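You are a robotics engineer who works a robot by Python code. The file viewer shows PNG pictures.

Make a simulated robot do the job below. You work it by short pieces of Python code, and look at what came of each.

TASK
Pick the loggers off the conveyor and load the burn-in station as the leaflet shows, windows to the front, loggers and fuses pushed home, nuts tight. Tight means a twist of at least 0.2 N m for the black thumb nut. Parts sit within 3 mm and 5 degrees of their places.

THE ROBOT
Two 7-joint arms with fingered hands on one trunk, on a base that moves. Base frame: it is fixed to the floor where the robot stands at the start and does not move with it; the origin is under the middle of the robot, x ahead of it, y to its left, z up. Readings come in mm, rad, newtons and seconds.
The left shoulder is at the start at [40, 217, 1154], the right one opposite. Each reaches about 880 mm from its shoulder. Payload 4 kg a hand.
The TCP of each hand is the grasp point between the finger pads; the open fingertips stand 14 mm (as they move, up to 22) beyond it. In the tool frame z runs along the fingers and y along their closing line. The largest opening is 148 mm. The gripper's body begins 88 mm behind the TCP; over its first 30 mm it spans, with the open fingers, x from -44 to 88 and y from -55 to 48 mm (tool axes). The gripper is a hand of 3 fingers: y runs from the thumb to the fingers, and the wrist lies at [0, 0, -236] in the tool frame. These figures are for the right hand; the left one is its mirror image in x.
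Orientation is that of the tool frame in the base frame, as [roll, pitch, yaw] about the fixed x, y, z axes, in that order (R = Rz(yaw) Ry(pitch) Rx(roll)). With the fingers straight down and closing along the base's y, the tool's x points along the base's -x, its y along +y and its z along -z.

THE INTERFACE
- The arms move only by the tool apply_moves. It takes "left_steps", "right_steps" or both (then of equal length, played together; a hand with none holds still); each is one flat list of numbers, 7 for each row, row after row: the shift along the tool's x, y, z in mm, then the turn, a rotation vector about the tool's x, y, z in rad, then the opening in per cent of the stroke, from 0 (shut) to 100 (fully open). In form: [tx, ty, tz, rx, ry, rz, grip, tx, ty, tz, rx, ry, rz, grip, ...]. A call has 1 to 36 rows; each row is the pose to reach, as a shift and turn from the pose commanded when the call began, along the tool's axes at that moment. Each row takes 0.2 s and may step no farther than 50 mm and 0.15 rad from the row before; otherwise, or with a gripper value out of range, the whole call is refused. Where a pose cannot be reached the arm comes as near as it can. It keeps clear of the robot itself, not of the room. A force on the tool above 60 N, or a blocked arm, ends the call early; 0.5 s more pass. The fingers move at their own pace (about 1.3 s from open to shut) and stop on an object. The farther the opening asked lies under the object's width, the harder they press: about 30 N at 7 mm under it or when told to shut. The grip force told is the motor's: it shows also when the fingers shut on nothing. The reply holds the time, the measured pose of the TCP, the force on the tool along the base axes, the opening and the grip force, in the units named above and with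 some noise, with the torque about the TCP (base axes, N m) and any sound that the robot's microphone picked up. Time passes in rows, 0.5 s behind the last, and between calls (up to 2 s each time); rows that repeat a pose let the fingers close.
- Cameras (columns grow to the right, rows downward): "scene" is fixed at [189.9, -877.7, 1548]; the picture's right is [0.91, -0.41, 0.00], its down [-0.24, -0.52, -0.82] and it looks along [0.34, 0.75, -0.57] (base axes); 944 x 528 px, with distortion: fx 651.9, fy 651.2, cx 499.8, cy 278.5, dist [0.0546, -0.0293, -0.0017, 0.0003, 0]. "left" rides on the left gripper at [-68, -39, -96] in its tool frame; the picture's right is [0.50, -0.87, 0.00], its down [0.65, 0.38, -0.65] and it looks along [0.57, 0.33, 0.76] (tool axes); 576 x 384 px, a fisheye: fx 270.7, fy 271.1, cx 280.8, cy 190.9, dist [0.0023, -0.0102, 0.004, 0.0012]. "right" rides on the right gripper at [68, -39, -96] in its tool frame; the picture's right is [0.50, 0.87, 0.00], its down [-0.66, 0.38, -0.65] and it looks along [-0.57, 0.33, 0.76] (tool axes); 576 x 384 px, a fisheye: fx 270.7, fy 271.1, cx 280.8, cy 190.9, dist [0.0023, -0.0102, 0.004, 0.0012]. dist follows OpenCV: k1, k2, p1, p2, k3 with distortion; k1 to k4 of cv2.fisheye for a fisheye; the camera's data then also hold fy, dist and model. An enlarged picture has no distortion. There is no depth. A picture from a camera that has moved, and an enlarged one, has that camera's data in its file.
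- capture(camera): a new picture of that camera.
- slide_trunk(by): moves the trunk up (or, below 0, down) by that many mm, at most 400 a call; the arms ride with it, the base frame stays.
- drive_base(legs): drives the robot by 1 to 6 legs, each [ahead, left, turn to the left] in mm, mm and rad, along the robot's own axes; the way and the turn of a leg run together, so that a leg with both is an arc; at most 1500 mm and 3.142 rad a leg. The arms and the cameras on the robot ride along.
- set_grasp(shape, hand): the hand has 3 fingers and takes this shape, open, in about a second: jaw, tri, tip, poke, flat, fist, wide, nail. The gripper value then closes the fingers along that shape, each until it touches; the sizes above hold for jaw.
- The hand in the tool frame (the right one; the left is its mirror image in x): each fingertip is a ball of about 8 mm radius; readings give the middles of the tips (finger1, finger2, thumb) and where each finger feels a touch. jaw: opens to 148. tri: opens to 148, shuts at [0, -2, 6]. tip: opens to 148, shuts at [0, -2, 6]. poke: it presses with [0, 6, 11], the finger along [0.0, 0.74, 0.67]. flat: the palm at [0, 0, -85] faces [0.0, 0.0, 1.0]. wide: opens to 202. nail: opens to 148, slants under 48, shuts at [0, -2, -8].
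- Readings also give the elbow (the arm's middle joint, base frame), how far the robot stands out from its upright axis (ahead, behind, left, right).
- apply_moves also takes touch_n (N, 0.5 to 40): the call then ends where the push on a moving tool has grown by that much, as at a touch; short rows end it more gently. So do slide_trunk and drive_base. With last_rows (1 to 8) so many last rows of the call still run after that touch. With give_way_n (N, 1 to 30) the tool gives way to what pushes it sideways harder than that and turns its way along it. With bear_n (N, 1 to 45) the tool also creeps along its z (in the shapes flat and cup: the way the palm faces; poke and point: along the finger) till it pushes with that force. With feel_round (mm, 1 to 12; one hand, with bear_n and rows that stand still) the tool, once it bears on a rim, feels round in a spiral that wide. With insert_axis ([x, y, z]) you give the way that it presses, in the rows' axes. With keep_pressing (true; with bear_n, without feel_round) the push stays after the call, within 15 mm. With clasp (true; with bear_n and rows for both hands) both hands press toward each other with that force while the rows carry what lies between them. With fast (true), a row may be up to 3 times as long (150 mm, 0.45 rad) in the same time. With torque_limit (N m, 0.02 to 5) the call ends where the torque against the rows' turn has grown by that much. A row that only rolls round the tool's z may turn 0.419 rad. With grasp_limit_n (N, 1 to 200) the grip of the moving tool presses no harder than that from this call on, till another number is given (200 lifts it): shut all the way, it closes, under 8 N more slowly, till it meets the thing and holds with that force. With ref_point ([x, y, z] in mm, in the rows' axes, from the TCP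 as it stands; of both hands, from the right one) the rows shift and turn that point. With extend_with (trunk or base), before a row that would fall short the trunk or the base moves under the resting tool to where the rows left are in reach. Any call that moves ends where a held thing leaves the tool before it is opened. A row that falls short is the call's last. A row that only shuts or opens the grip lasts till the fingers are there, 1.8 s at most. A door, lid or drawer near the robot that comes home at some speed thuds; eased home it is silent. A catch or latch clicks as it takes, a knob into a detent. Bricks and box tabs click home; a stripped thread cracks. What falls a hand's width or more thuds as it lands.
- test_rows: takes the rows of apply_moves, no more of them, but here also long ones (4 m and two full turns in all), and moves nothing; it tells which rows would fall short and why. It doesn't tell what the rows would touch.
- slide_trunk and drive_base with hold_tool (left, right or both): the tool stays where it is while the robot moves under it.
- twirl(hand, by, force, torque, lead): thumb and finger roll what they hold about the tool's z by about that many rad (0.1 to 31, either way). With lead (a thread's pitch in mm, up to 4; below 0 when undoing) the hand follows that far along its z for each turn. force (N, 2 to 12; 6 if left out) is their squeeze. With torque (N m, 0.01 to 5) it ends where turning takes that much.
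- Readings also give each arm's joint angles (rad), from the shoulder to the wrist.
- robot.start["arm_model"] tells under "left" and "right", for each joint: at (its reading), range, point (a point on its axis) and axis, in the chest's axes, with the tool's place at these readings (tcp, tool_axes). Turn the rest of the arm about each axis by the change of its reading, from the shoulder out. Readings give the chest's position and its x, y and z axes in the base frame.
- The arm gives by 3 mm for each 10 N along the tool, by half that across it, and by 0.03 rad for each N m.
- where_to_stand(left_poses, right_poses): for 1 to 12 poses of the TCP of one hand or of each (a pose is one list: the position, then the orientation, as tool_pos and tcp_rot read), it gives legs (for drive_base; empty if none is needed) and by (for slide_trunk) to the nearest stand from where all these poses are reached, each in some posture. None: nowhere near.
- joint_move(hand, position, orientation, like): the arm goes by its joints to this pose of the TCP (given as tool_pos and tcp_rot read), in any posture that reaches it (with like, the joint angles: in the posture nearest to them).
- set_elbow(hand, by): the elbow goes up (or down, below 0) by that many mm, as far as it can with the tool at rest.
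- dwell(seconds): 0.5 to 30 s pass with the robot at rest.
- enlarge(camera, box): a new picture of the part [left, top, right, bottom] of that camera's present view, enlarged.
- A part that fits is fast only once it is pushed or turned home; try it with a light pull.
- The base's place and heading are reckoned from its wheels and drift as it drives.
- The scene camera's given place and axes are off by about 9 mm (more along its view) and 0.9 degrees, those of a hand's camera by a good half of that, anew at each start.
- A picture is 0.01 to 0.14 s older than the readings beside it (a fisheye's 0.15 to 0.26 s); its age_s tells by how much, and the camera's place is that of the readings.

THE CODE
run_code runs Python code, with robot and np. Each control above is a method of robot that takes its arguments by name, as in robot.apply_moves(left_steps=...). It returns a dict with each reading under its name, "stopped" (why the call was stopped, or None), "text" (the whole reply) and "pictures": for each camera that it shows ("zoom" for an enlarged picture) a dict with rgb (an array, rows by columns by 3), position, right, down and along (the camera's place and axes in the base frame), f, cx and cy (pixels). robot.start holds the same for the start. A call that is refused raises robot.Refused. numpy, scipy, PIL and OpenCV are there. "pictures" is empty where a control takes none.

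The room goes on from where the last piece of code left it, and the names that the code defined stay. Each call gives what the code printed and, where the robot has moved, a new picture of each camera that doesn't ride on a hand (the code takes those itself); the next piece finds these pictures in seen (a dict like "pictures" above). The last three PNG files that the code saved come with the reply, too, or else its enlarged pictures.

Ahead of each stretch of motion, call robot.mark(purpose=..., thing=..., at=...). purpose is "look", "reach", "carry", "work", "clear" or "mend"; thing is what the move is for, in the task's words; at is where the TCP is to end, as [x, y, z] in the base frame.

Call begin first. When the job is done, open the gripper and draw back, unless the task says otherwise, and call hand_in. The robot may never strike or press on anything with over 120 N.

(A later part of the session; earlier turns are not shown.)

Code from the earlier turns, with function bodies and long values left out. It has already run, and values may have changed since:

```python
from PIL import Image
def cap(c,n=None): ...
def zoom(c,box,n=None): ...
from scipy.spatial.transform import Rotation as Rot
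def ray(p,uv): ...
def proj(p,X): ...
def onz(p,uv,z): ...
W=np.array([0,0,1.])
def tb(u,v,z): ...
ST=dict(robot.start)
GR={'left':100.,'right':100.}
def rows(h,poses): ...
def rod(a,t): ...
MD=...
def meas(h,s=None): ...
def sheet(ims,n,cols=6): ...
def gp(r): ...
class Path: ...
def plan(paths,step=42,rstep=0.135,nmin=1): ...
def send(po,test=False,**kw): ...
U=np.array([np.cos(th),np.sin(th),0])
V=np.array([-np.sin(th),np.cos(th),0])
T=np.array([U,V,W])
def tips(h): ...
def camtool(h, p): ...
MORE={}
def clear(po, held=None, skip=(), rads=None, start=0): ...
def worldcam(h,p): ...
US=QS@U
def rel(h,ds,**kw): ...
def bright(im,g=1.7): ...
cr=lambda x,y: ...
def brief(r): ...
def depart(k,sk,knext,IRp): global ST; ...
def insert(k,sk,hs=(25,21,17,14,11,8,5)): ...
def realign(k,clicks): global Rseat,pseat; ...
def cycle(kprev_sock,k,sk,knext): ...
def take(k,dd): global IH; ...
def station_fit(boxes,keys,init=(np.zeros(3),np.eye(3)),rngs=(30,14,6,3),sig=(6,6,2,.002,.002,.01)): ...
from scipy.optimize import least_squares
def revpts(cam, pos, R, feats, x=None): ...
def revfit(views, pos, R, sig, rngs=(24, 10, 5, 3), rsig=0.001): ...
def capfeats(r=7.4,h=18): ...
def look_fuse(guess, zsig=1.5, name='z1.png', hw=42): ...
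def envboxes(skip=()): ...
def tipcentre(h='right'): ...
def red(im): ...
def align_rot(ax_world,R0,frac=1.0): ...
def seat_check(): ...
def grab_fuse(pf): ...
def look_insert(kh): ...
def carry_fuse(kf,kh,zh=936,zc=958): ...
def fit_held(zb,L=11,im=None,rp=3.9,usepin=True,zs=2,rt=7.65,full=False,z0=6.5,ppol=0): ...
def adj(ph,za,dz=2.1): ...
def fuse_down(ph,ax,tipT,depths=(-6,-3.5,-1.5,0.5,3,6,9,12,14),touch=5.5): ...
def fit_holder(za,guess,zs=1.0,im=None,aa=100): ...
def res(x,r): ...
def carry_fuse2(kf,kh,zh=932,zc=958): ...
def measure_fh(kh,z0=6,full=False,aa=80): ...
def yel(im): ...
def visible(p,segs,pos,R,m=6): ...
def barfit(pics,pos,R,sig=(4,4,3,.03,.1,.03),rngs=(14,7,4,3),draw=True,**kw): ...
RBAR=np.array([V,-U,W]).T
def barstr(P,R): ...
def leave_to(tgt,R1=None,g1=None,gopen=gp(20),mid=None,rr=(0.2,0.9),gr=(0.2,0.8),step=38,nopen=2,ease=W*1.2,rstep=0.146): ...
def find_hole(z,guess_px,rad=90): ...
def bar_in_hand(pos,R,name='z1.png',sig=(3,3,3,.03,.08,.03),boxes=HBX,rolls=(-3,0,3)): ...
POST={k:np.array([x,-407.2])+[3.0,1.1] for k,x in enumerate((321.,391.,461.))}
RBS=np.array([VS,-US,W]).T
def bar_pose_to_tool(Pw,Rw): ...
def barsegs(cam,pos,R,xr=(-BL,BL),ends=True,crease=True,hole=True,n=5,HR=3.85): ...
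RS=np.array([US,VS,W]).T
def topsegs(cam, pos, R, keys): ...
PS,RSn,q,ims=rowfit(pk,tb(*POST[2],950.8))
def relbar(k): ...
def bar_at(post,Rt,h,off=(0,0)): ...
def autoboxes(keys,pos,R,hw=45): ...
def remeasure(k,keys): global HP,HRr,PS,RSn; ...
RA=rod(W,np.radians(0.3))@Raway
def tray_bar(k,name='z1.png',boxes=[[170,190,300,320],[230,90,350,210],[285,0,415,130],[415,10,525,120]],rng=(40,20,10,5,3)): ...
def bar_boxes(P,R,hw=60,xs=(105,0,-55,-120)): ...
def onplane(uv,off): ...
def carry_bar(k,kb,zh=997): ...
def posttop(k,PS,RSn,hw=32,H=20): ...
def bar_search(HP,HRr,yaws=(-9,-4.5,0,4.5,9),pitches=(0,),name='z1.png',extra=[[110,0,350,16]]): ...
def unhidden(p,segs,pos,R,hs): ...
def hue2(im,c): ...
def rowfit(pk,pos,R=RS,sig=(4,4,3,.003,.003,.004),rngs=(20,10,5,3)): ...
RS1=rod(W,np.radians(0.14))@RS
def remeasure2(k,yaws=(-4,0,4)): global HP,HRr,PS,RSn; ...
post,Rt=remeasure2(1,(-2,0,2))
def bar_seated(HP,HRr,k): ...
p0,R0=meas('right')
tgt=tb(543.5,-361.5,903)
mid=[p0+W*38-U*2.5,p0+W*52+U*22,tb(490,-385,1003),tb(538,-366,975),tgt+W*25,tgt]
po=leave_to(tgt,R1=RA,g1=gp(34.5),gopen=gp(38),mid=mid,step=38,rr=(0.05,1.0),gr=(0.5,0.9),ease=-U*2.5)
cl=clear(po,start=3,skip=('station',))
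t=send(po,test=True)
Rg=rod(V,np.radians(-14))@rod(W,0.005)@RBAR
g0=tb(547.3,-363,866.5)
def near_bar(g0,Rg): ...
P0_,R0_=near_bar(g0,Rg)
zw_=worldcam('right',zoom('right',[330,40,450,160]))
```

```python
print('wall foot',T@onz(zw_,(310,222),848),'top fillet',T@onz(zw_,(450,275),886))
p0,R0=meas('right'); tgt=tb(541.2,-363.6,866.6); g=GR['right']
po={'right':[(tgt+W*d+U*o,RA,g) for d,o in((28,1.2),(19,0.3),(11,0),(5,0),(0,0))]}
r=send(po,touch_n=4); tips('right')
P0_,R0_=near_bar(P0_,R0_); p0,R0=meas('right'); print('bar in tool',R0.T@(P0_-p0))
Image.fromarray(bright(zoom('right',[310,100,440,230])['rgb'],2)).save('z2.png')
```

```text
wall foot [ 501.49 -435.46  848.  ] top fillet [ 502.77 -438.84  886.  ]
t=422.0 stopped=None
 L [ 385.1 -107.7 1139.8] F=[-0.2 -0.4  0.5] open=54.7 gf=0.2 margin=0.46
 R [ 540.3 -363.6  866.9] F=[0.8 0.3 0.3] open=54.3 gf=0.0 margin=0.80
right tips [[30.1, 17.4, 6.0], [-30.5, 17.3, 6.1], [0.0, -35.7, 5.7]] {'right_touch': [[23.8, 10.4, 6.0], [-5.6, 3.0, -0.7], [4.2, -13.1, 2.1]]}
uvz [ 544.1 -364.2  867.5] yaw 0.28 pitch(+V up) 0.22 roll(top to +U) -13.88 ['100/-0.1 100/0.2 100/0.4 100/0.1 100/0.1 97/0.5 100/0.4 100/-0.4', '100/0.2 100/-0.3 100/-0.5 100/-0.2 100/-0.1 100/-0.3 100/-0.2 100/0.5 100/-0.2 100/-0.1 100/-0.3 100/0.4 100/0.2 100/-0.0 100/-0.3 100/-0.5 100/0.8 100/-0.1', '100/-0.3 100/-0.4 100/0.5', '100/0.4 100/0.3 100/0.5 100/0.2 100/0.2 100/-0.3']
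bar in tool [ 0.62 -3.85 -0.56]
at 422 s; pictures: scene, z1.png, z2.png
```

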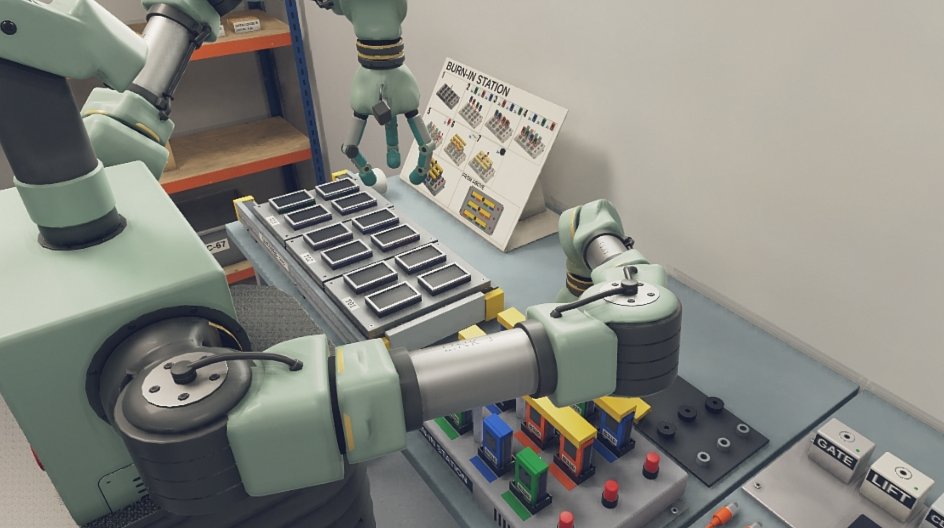

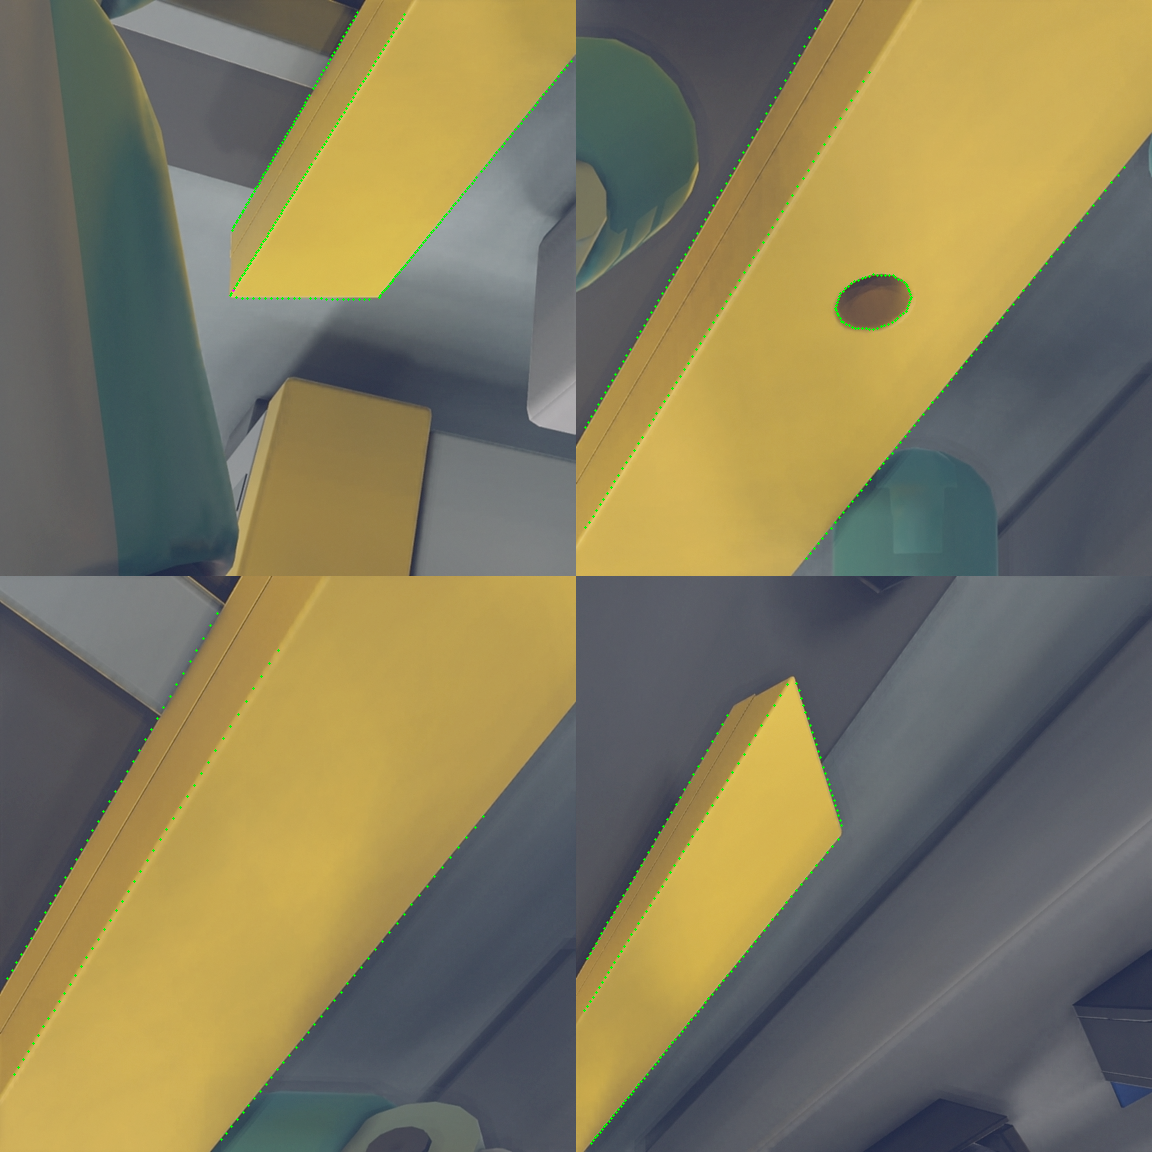

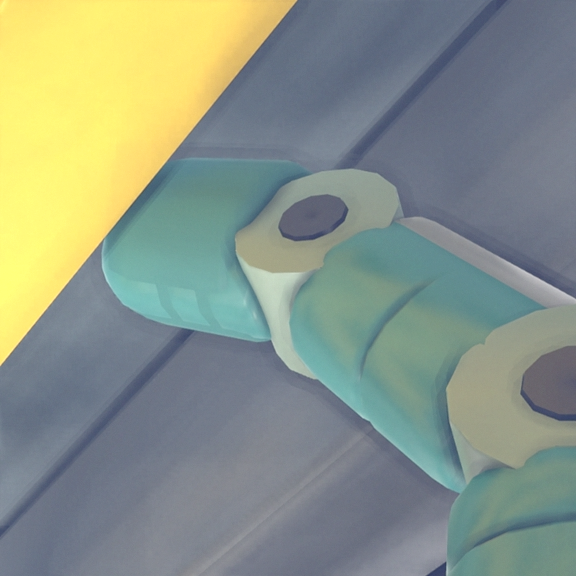

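```python
g=GR['right']; gc=gp(22); d=tb(0.3,-0.6,-1.6)
r=rel('right',[(d,g)]+[(d,gc)]*7,grasp_limit_n=22); tips('right')
p0,R0=meas('right')
def bar_search(HP,HRr,yaws=(0,),rolls=(0,),name='z1.png',extra=[[415,10,525,120]],hole=True):
    p0,R0=meas('right'); bx=bar_boxes(p0+R0@HP,R0@HRr,hw=70)[:3]+extra; zz=[camtool('right',zoom('right',b)) for b in bx]
    c=find_hole(zz[1],proj(zz[1],HP)[0]) if hole else None; pos=HP
    if c is not None: o,d=ray(zz[1],c); pos=o+d*(HP[2]-o[2])/d[2]
    res=[]
    for y in yaws:
      for pt in rolls:
        P,Rn,q,im=barfit(zz,pos,HRr@rod([0,0,1],np.radians(y))@rod([1,0,0],np.radians(pt)),sig=(3,3,3,.08,.08,.08),rngs=(40,24,12))
        P,Rn,q,im=barfit(zz,P,Rn,sig=(3,3,3,.08,.08,.08),rngs=(12,8,4,3))
        v=[[float(y) for y in x.split('/')] for s_ in q for x in s_.split()]; res.append((np.mean([a-10*min(abs(b),2) for a,b in v]),P,Rn,q,im))
    sc,P,Rn,q,im=max(res,key=lambda x:x[0]); sheet(im,name,2); print('in tool',P,'| world',barstr(p0+R0@P,R0@Rn),[round(x[0]) for x in res]); return P,Rn
HP,HRr=bar_search(R0.T@(P0_-p0)-[0,0,3],R0.T@R0_,yaws=(-4,0,4),rolls=(0,8,16)); cap('right','r.png');
```

```text
t=423.8 stopped=None
 L [ 385.1 -107.7 1139.8] F=[-0.1  0.5  0.4] open=54.7 gf=0.0 margin=0.46
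 R [ 542.  -363.1  865. ] F=[ 0.8  0.3 -0.2] open=34.4 gf=22.6 margin=0.80
  >> left_mean force: [-0.1, 0.07, -0.09]
  >> right_mean force: [0.0, -0.18, 0.33]
right tips [[6.6, 10.6, -0.6], [-6.8, 9.4, 0.2], [-0.9, -28.1, 6.5]] {'right_touch': [[4.5, 6.6, 0.7], [-4.7, 6.2, -0.1], [0.1, -22.5, 5.0]]}
in tool [ 0.59 -7.86 -8.2 ] | world uvz [ 549.8 -363.7  873.3] yaw -0.76 pitch(+V up) 0.18 roll(top to +U) 6.39 [93, 93, 93, 93, 93, 93, 93, 93, 93]
at 424 s; pictures: scene, z1.png, r.png
```

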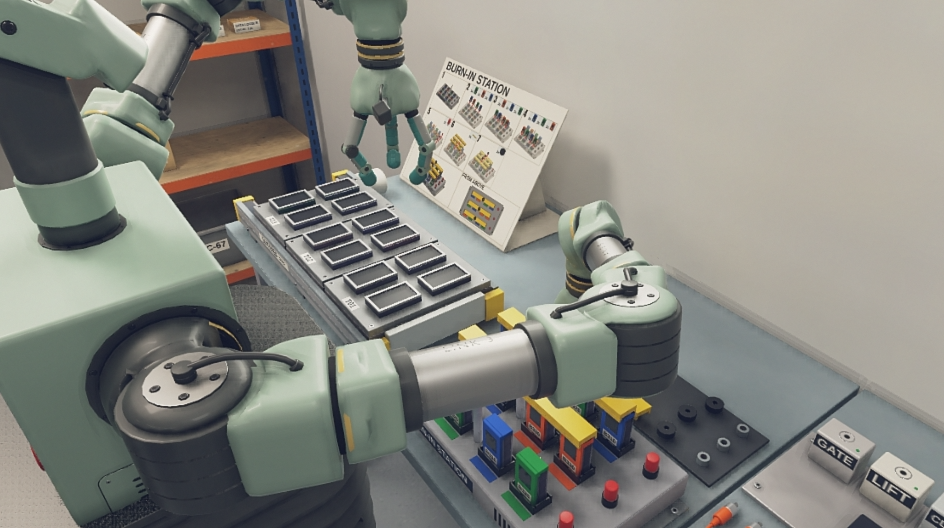

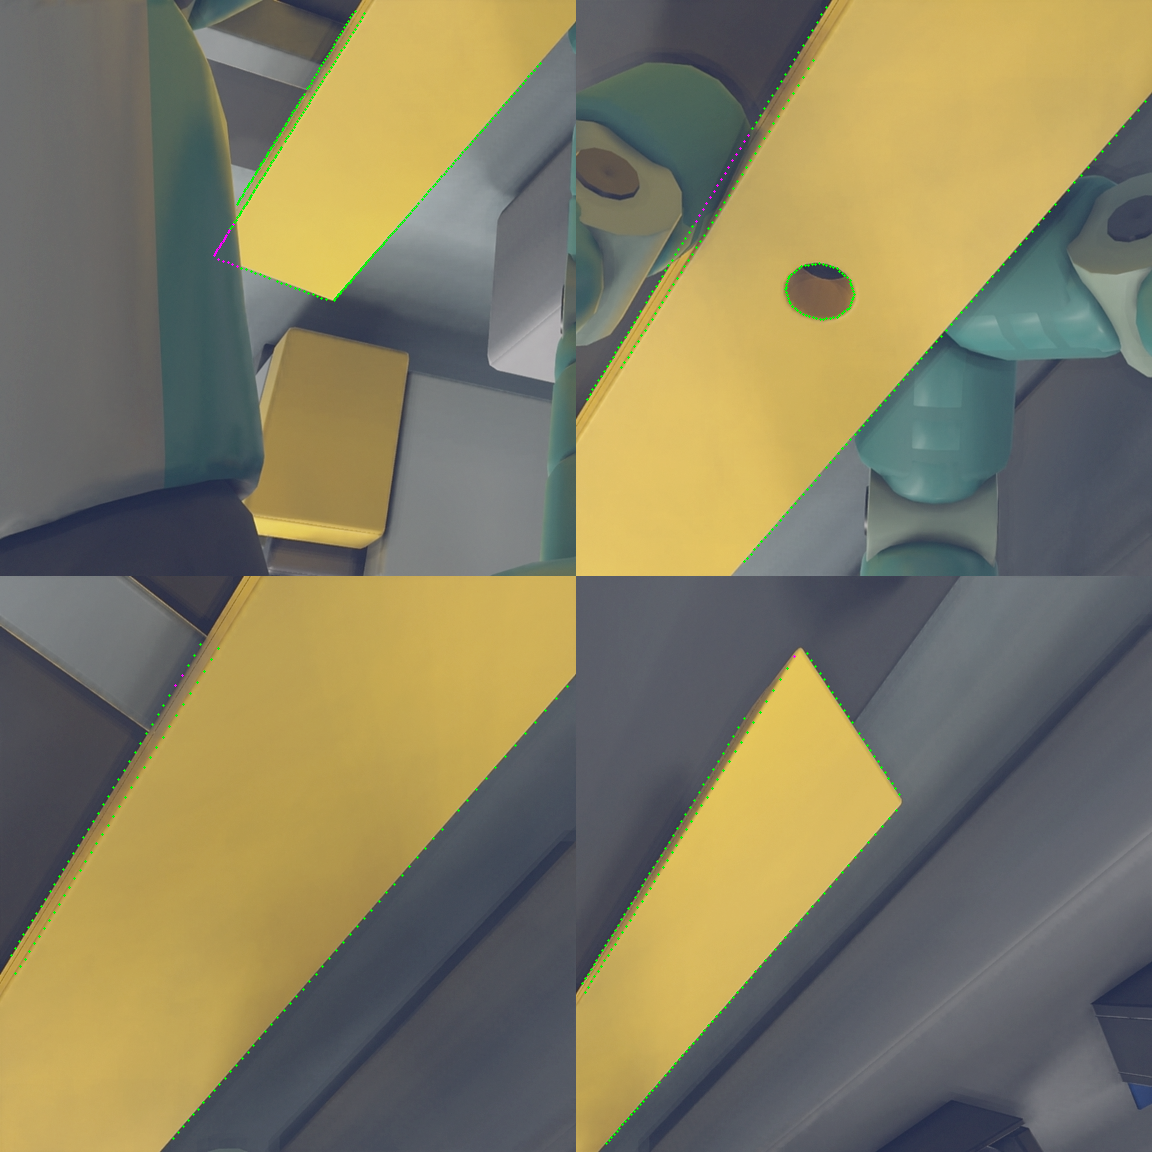

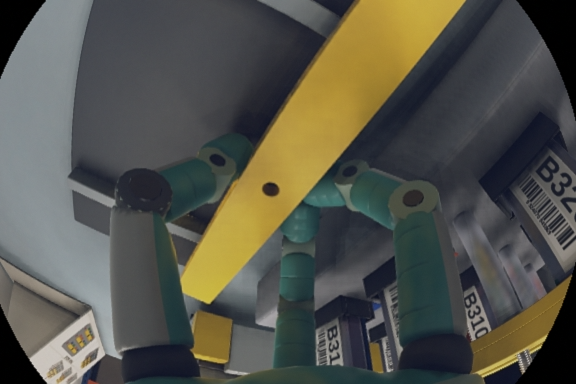

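```python
for k in range(3): POST[k]=(T@(PS+RSn@[(k-2)*70,0,0]))[:2]+[0,-1.5]
def carry_bar3(zh=997):
    p0,R0=meas('right'); tgt,R1=bar_pose_to_tool(tb(*POST[0],zh),RBS); q=T@p0; qt=T@tgt; dz=qt[2]-zh
    pts=[p0+W*30+U*1.0,p0+W*75+U*4,tb(q[0]-6,q[1]-8,996+dz),tb(490,qt[1]+22,1014+dz),tb(400,qt[1]+6,1014+dz),tb(qt[0]+36,qt[1]+1,1011+dz),tgt+W*4+U*8,tgt]
    po=plan([Path('right',pts,R1,GR['right'],rr=(0.25,0.95))],step=38)
    print([tuple(int(round(y)) for y in T@x[0]) for x in po['right']])
    MORE.pop('bar0',None)
    cl=clear(po,held=('right',HP,HRr,(125,14.5,6.5),(0,0,-6.5)),start=1,skip=('station',)); t=send(po,test=True); print(t)
    return po,cl,tgt,R1,t.startswith('every')
po,cl,tgt,R1,ok=carry_bar3(999)
q0=np.array(ST['right_joint angles']); print(q0, MD['right'][5])
for dz in (0,-40):
    t=robot.test_rows(right_steps=rows('right',[po['right'][4],po['right'][-1],(tgt+W*dz,R1,po['right'][-1][2])]))['text']; print(t)
```

```text
[(542, -363, 876), (543, -363, 898), (545, -364, 933), (539, -368, 969), (516, -376, 995), (481, -385, 1003), (445, -391, 1005), (409, -397, 1005), (373, -402, 1003), (343, -405, 999), (324, -405, 994), (316, -405, 990)]
clearance [(6.5, 'r:post0', 11), (10.9, 'held:post0', 11), (13.6, 'r:post2', 5), (15.1, 'r:post1', 7), (23.5, 'r:L01', 11)] rows 12
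every row is in reach
[ 1.57  0.4  -1.76  1.42 -2.04  1.65  0.54] [[-1.15  2.97]
 [-0.4   2.57]
 [-2.57  2.57]
 [ 0.03  2.51]
 [-2.86  2.86]
 [-2.86  2.86]
 [-3.    3.  ]]
every row is in reach
right fingertips at the last pose, as now bent (base frame): [[384.0, -342.0, 989.0], [381.0, -329.0, 988.0], [420.0, -327.0, 986.0]]
every row is in reach
right fingertips at the last pose, as now bent (base frame): [[384.0, -342.0, 949.0], [381.0, -329.0, 948.0], [420.0, -327.0, 946.0]]
at 424 s; pictures: scene
```

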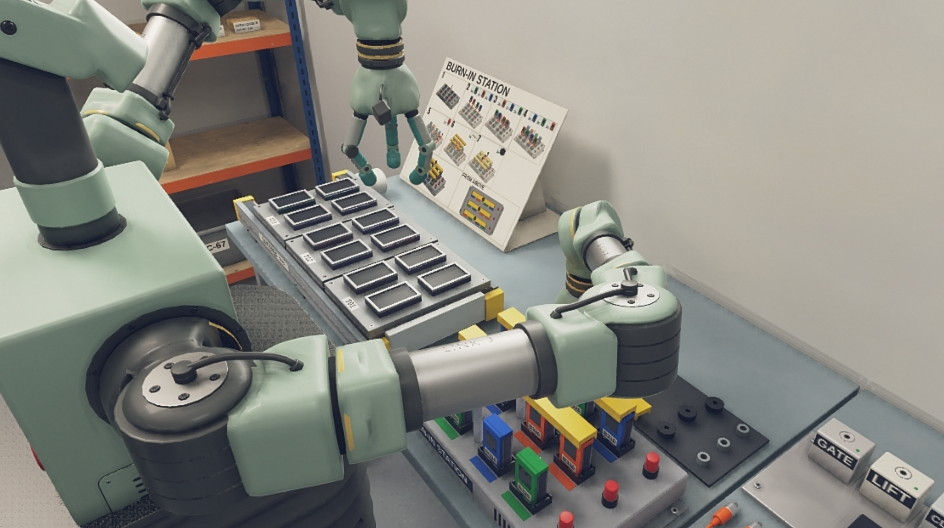

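```python
robot.mark(purpose='carry',thing='yellow bar',at=[float(x) for x in tgt-W*40])
r=send(po); tips('right'); print(ST['right_joint angles']); pr=cap('right','r.png')
HP,HRr=bar_search(HP,HRr,yaws=(-5,0,5))
```

```text
t=426.8 stopped=None
 L [ 385.1 -108.2 1139.8] F=[-0.3  0.3 -0.1] open=54.7 gf=0.1 margin=0.45
 R [ 315.3 -408.6  988.3] F=[-0.3  0.1  0. ] open=34.3 gf=22.3 margin=0.04
right tips [[5.1, 9.0, -1.2], [-5.9, 10.6, 0.0], [-0.9, -28.1, 6.5]] {'right_touch': [[4.4, 6.8, 0.0], [-5.6, 6.6, 0.4], [0.9, -23.5, 5.3]]}
[1.826, 0.712, -1.59, 2.477, -2.046, 1.862, 1.159]
in tool [ 0.48 -8.09 -8.2 ] | world uvz [ 322.4 -408.8  997.4] yaw 0.31 pitch(+V up) -0.08 roll(top to +U) 0.66 [93, 93, 93]
at 427 s; pictures: scene, r.png, z1.png
```

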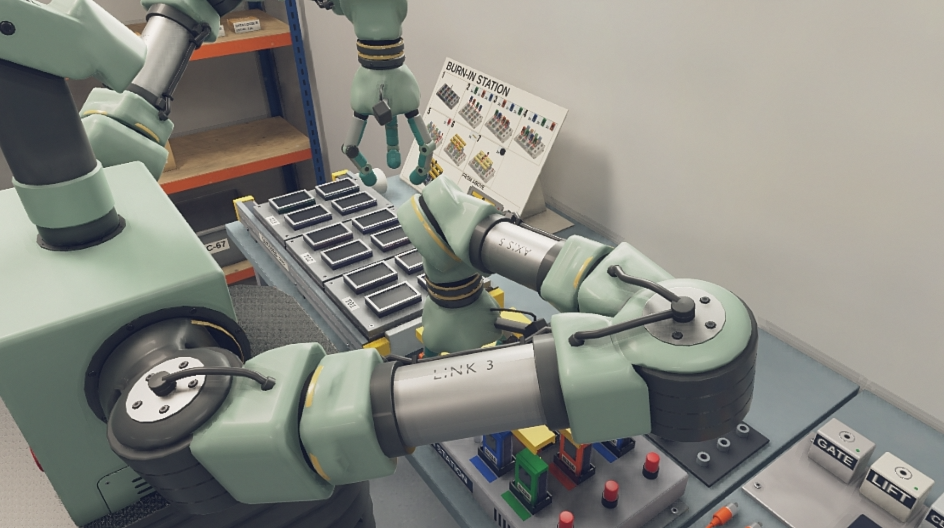

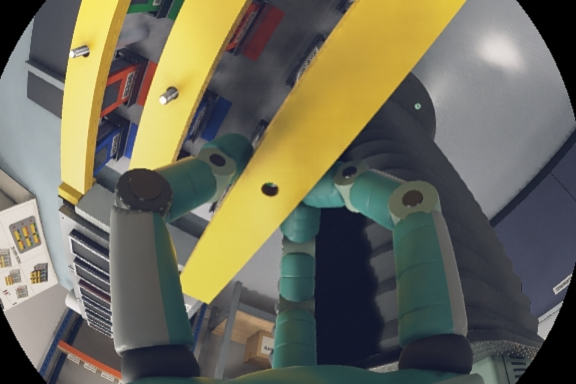

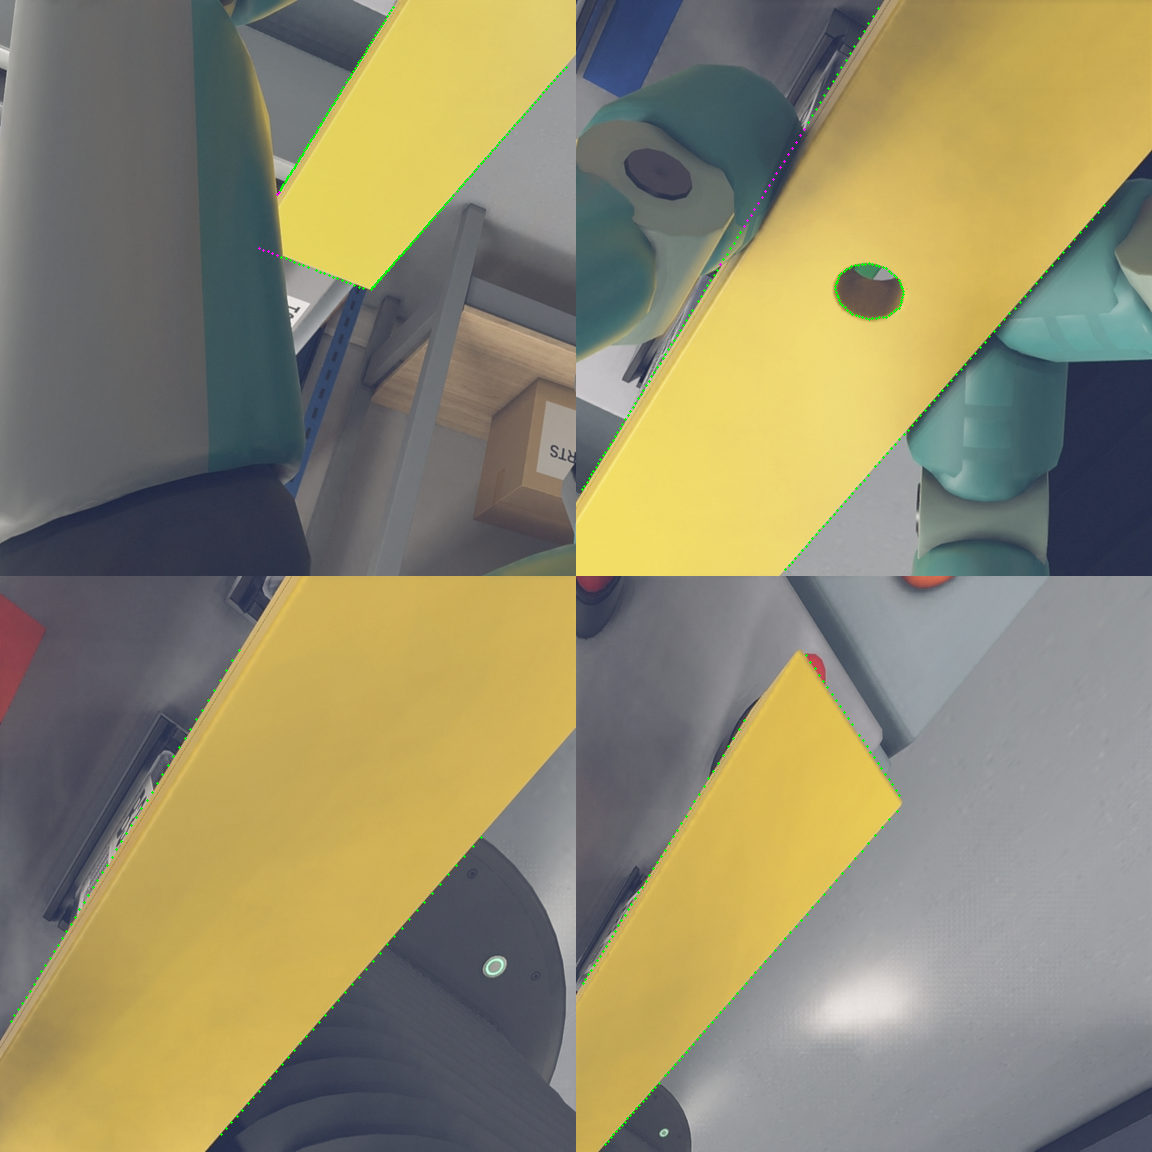

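```python
def solve_posts(obs,PS,RSn,tilt=0.003):
    def res(x):
        R=Rot.from_rotvec(x[3:]).as_matrix()@RS1; o=[x[3:]/[tilt,tilt,0.004]]
        for k,(z,b) in obs: o.append((proj(z,PS+x[:3]+R@[(k-2)*70,0,20])[0]-b)/1.0)
        return np.concatenate(o)
    s=least_squares(res,np.zeros(6),x_scale=[1,1,1,.01,.01,.01]); return PS+s.x[:3],Rot.from_rotvec(s.x[3:]).as_matrix()@RS1,s.fun
def remeasure3():
    global PS,RSn,HP,HRr
    X1,im1,o1=posttop(1,PS,RSn); X2,im2,o2=posttop(2,PS,RSn)
    PS,RSn,f=solve_posts([(1,o1),(2,o2)],PS,RSn); print('posts:',T@PS,np.degrees(T@Rot.from_matrix(RSn@RS.T).as_rotvec()),np.round(f,1))
    zz=[worldcam('right',zoom('right',b)) for b in [[130,60,240,170],[170,0,290,90]]]
    Pm,Rm_,q,im=barfit(zz,PS+RSn@[-70,0,8],np.array([RSn[:,1],-RSn[:,0],RSn[:,2]]).T,sig=(2,.5,2,.004,.004,.01),rngs=(12,6,3),hole=False,ends=False); print('middle bar',barstr(Pm,Rm_),'rel',RSn.T@(Pm-PS))
    sheet([im1,im2]+im,'z2.png',2)
    HP,HRr=bar_search(HP,HRr,yaws=(-3,0,3)); return relbar(0)
post,Rt=remeasure3()
off=station_fit([[190,60,270,140],[220,0,310,80]],[(1,1),(1,2)],init=(PS-tb(461,-406.3,950.8),np.eye(3))); print(T@(tb(461.15,-406.25,950.8)+off[0]))
```

```text
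post 1 tip rel. model [-3.01 -3.59  0.  ] score 10.3
post 2 tip rel. model [-4.21 -3.64  0.  ] score 9.7
posts: [ 460.27 -405.92  949.92] [-0.    0.02  0.07] [-0.   0.1 -0.3  0.  -0.1 -0.1  0.2]
middle bar uvz [ 390.5 -406.4  957.3] yaw 0.66 pitch(+V up) -0.01 roll(top to +U) -0.45 rel [-69.76  -0.05   7.4 ]
in tool [ 0.48 -8.09 -8.21] | world uvz [ 322.3 -408.8  997.4] yaw 0.33 pitch(+V up) -0.07 roll(top to +U) 0.68 [93, 93, 93]
hole bottom rel. post axis / logger top [ 1.95 -2.05 39.43] turn needed (about u,v,z) [ 0.07 -0.66  0.03]
offset [-1.38 -0.55 -1.17] rot [  0.39  -0.99 -14.54] ['100/-0.0 77/0.6', '47/-1.7 100/0.1 0/9.0 100/-0.3 45/-0.4 40/-1.4']
[ 459.77 -406.8   949.63]
at 427 s; pictures: z2.png, z1.png
```

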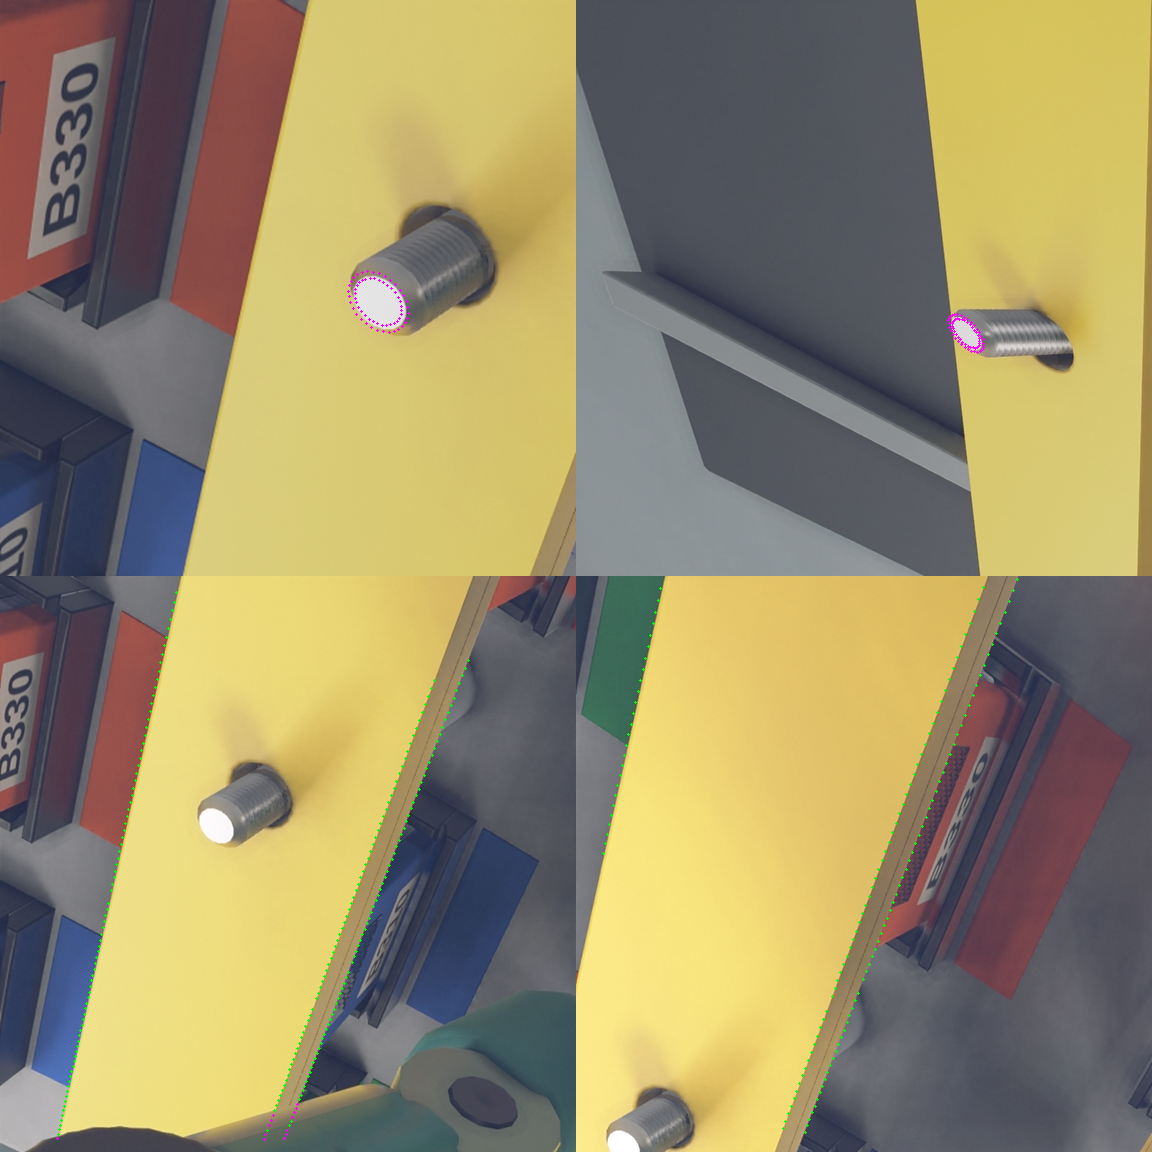

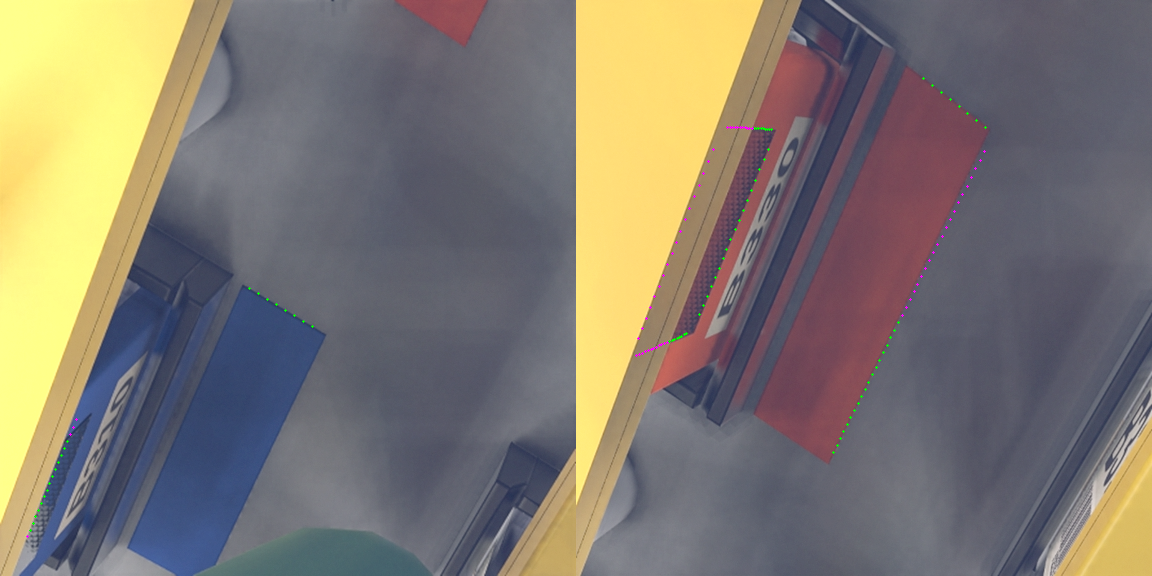

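```python
p0,R0=meas('right'); e=bar_at(post,Rt,24,(0,0)); rv=Rot.from_matrix(R0.T@e[1]).as_rotvec()
po={'right':[(p0+(e[0]-p0)*np.array([h,h,f]),R0@Rot.from_rotvec(rv*h).as_matrix(),e[2]) for f,h in((.3,.6),(.75,1),(1,1))]}
t=send({'right':po['right']+[bar_at(post,Rt,h) for h in(12,0,-4)]},test=True); print(t); assert t.startswith('every')
r=send(po); print(ST['right_joint angles'],ST['chest position'])
post,Rt=remeasure3()
```

```text
every row is in reach
t=427.9 stopped=None
 L [ 385.  -108.2 1139.9] F=[ 0.   0.5 -0.5] open=54.7 gf=0.1 margin=0.45
 R [ 312.1 -405.5  973. ] F=[ 0.2  0.1 -1.5] open=33.9 gf=21.7 margin=0.01
[1.791, 0.7, -1.609, 2.506, -2.103, 1.85, 1.206] [35.3, -257.7, 1159.7]
post 1 tip rel. model [-0.34 -0.1   0.  ] score 10.1
post 2 tip rel. model [-0.55  0.16  0.  ] score 7.9
posts: [ 460.15 -405.58  949.51] [ 0.   -0.02  0.19] [ 0.  -0.1  0.2 -0.   0.1  0.1 -0.2]
middle bar uvz [ 390.8 -406.3  956.5] yaw 0.81 pitch(+V up) -0.06 roll(top to +U) -0.58 rel [-69.39  -0.13   6.97]
in tool [ 0.48 -8.08 -8.2 ] | world uvz [ 319.1 -405.8  982.2] yaw 0.50 pitch(+V up) 0.16 roll(top to +U) 0.07 [94, 94, 94]
hole bottom rel. post axis / logger top [-1.04  0.94 24.71] turn needed (about u,v,z) [-0.16 -0.09 -0.02]
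at 428 s; pictures: scene, z2.png, z1.png
```

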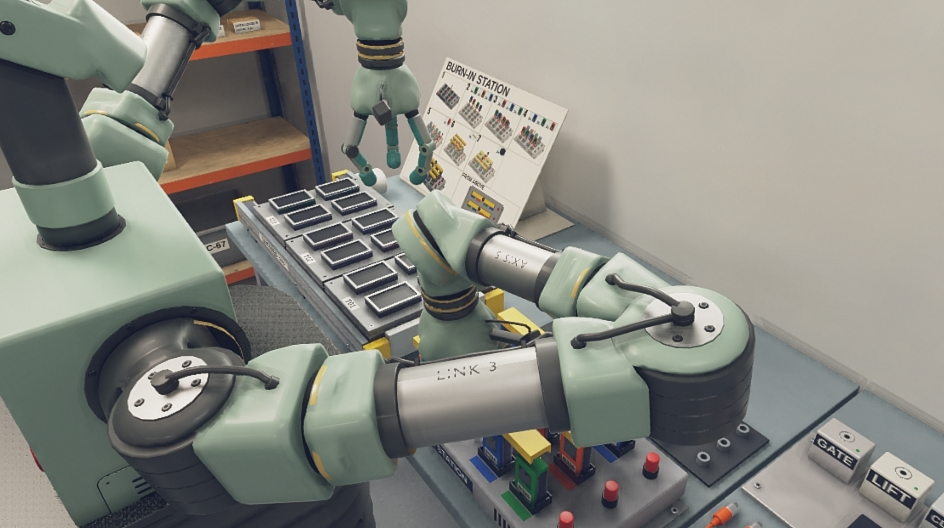

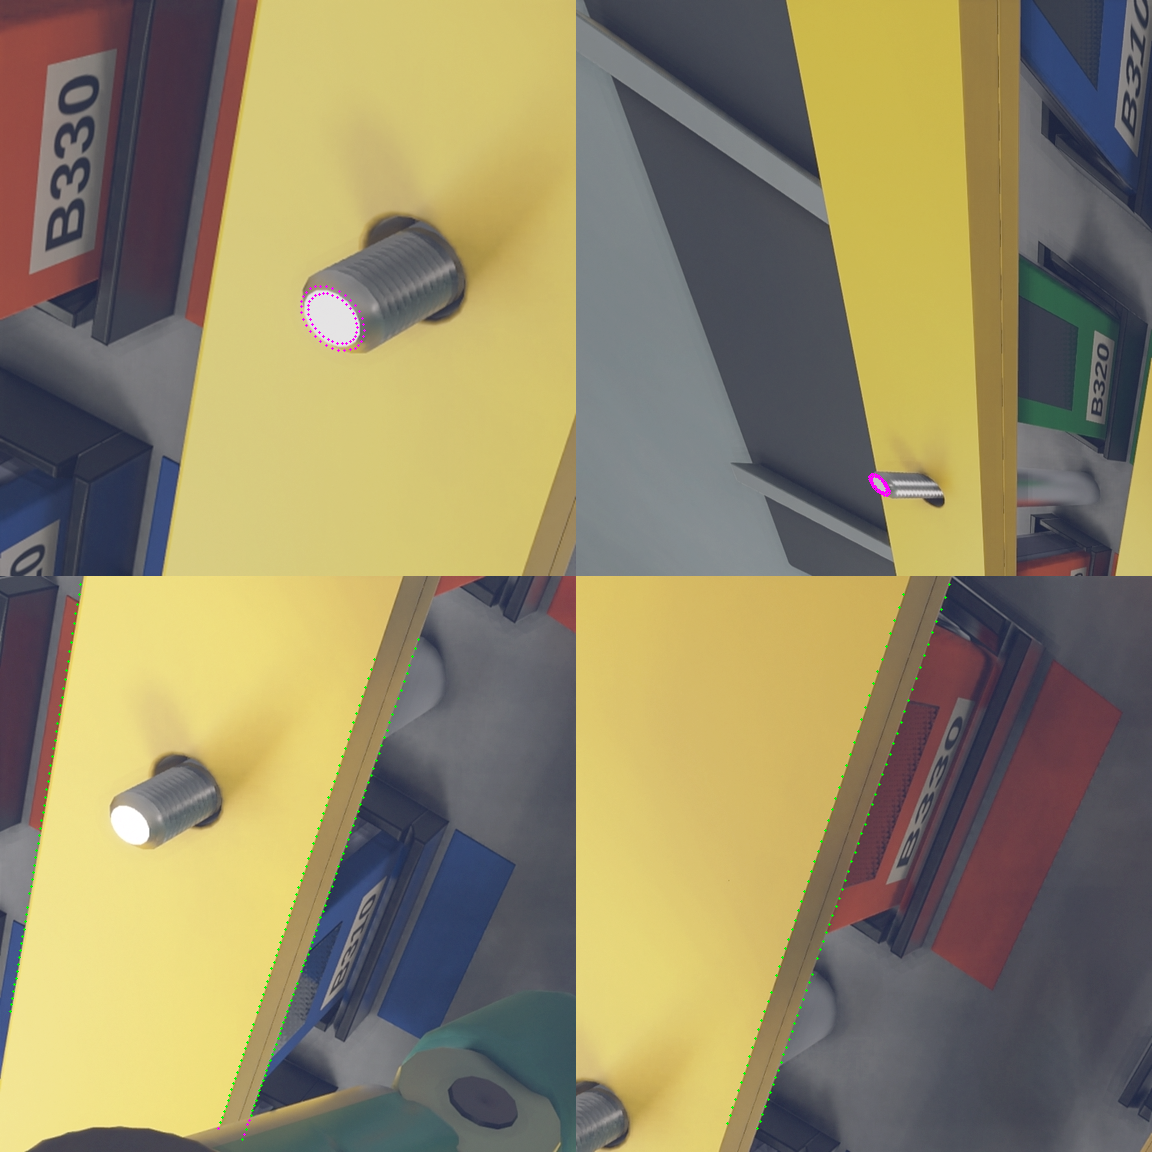

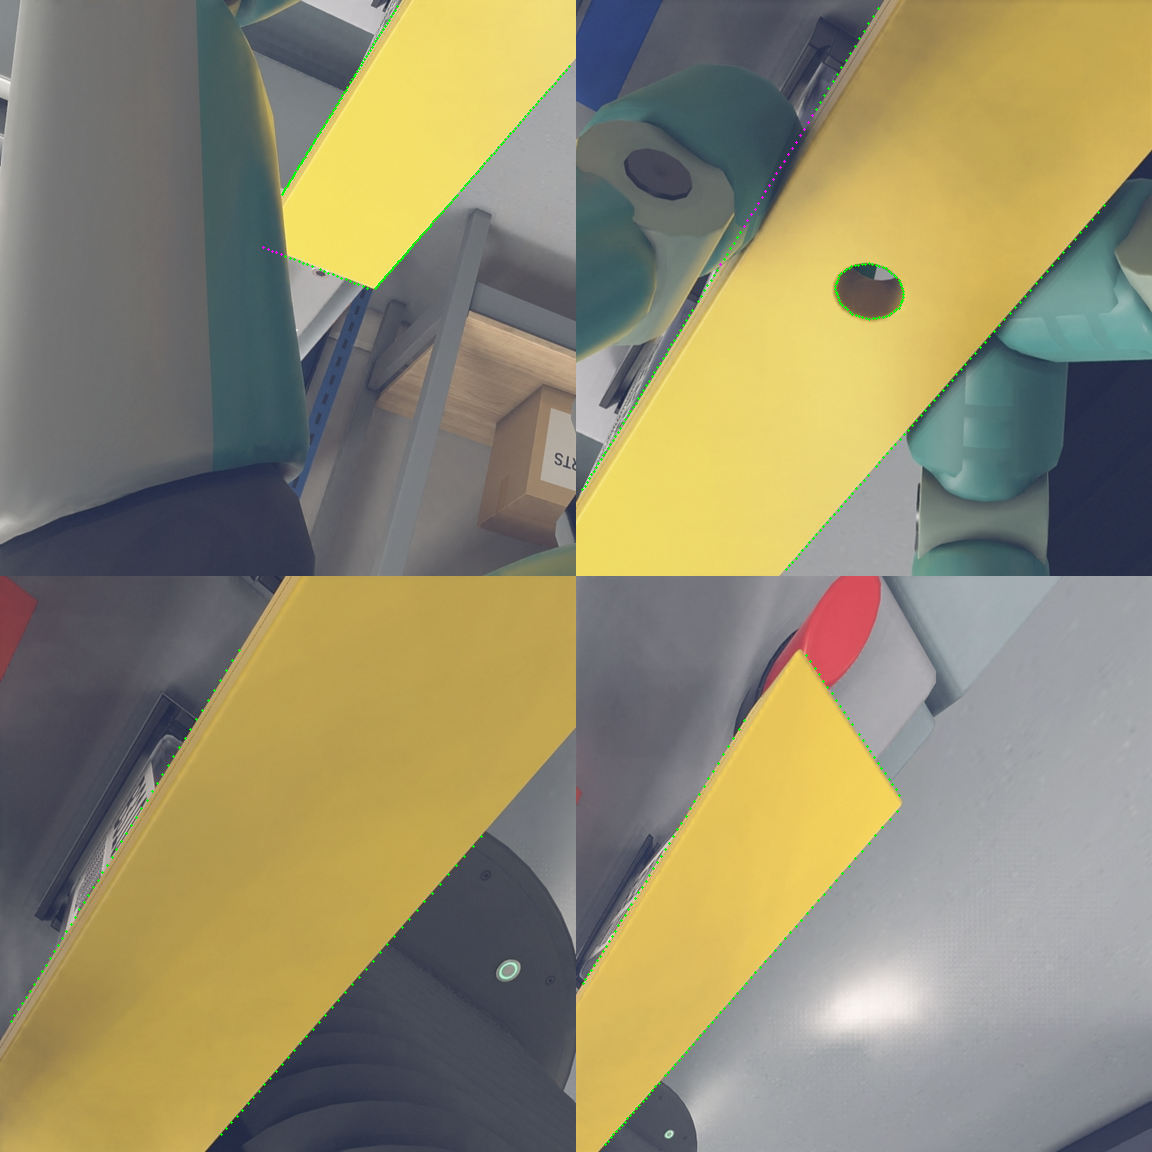

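```python
po={'right':[bar_at(post,rod(V,np.radians(a))@Rt,h,(0,0.1)) for h,a in ((22.5,.2),(18.5,.5),(14,.9),(9,1.2),(5,1.5),(2,1.5),(-1,1.5),(-4,1.5),(-6,1.5))]}
r=send(po,touch_n=4); tips('right'); print(ST['right_joint angles'])
X1,im1,o1=posttop(1,PS,RSn); 
zz=[worldcam('right',zoom('right',b)) for b in [[90,60,220,190],[140,0,280,100]]]
Pm,Rm_,q,im=barfit(zz,PS+RSn@[X1[0],X1[1],7.5],np.array([RSn[:,1],-RSn[:,0],RSn[:,2]]).T,sig=(2,.5,2,.004,.004,.01),rngs=(20,12,6,3),hole=False,ends=False); print('middle bar',barstr(Pm,Rm_))
HP,HRr=bar_search(HP,HRr,yaws=(0,),hole=False); cap('right','r.png');
```

```text
t=430.2 stopped=stopped in row 9 (right hand): the force on the tool changed by as much as was asked; the commanded pose now lies on the row's line, as far along as the tool got
 L [ 385.3 -107.9 1139.6] F=[-0.1  0.9 -0.3] open=54.7 gf=0.0 margin=0.45
 R [ 315.8 -407.6  948.7] F=[-0.8  0.6  1.1] open=33.3 gf=22.1 margin=0.02
right tips [[5.1, 9.9, 0.2], [-5.9, 10.6, 0.0], [-0.9, -28.1, 6.5]] {'right_touch': [[3.3, 6.1, 0.6], [-4.4, 6.4, 0.5], [-0.8, -23.3, 5.3]]}
[1.738, 0.698, -1.655, 2.492, -2.157, 1.834, 1.203]
post 1 tip rel. model [ 2.6  -1.04  0.  ] score 9.1
middle bar uvz [ 393.2 -407.3  956.9] yaw 0.67 pitch(+V up) 0.05 roll(top to +U) -0.59
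in tool [ 0.83 -8.21 -8.5 ] | world uvz [ 323.  -408.2  958. ] yaw 0.46 pitch(+V up) 0.54 roll(top to +U) 0.88 [82]
at 430 s; pictures: scene, z1.png, r.png
```

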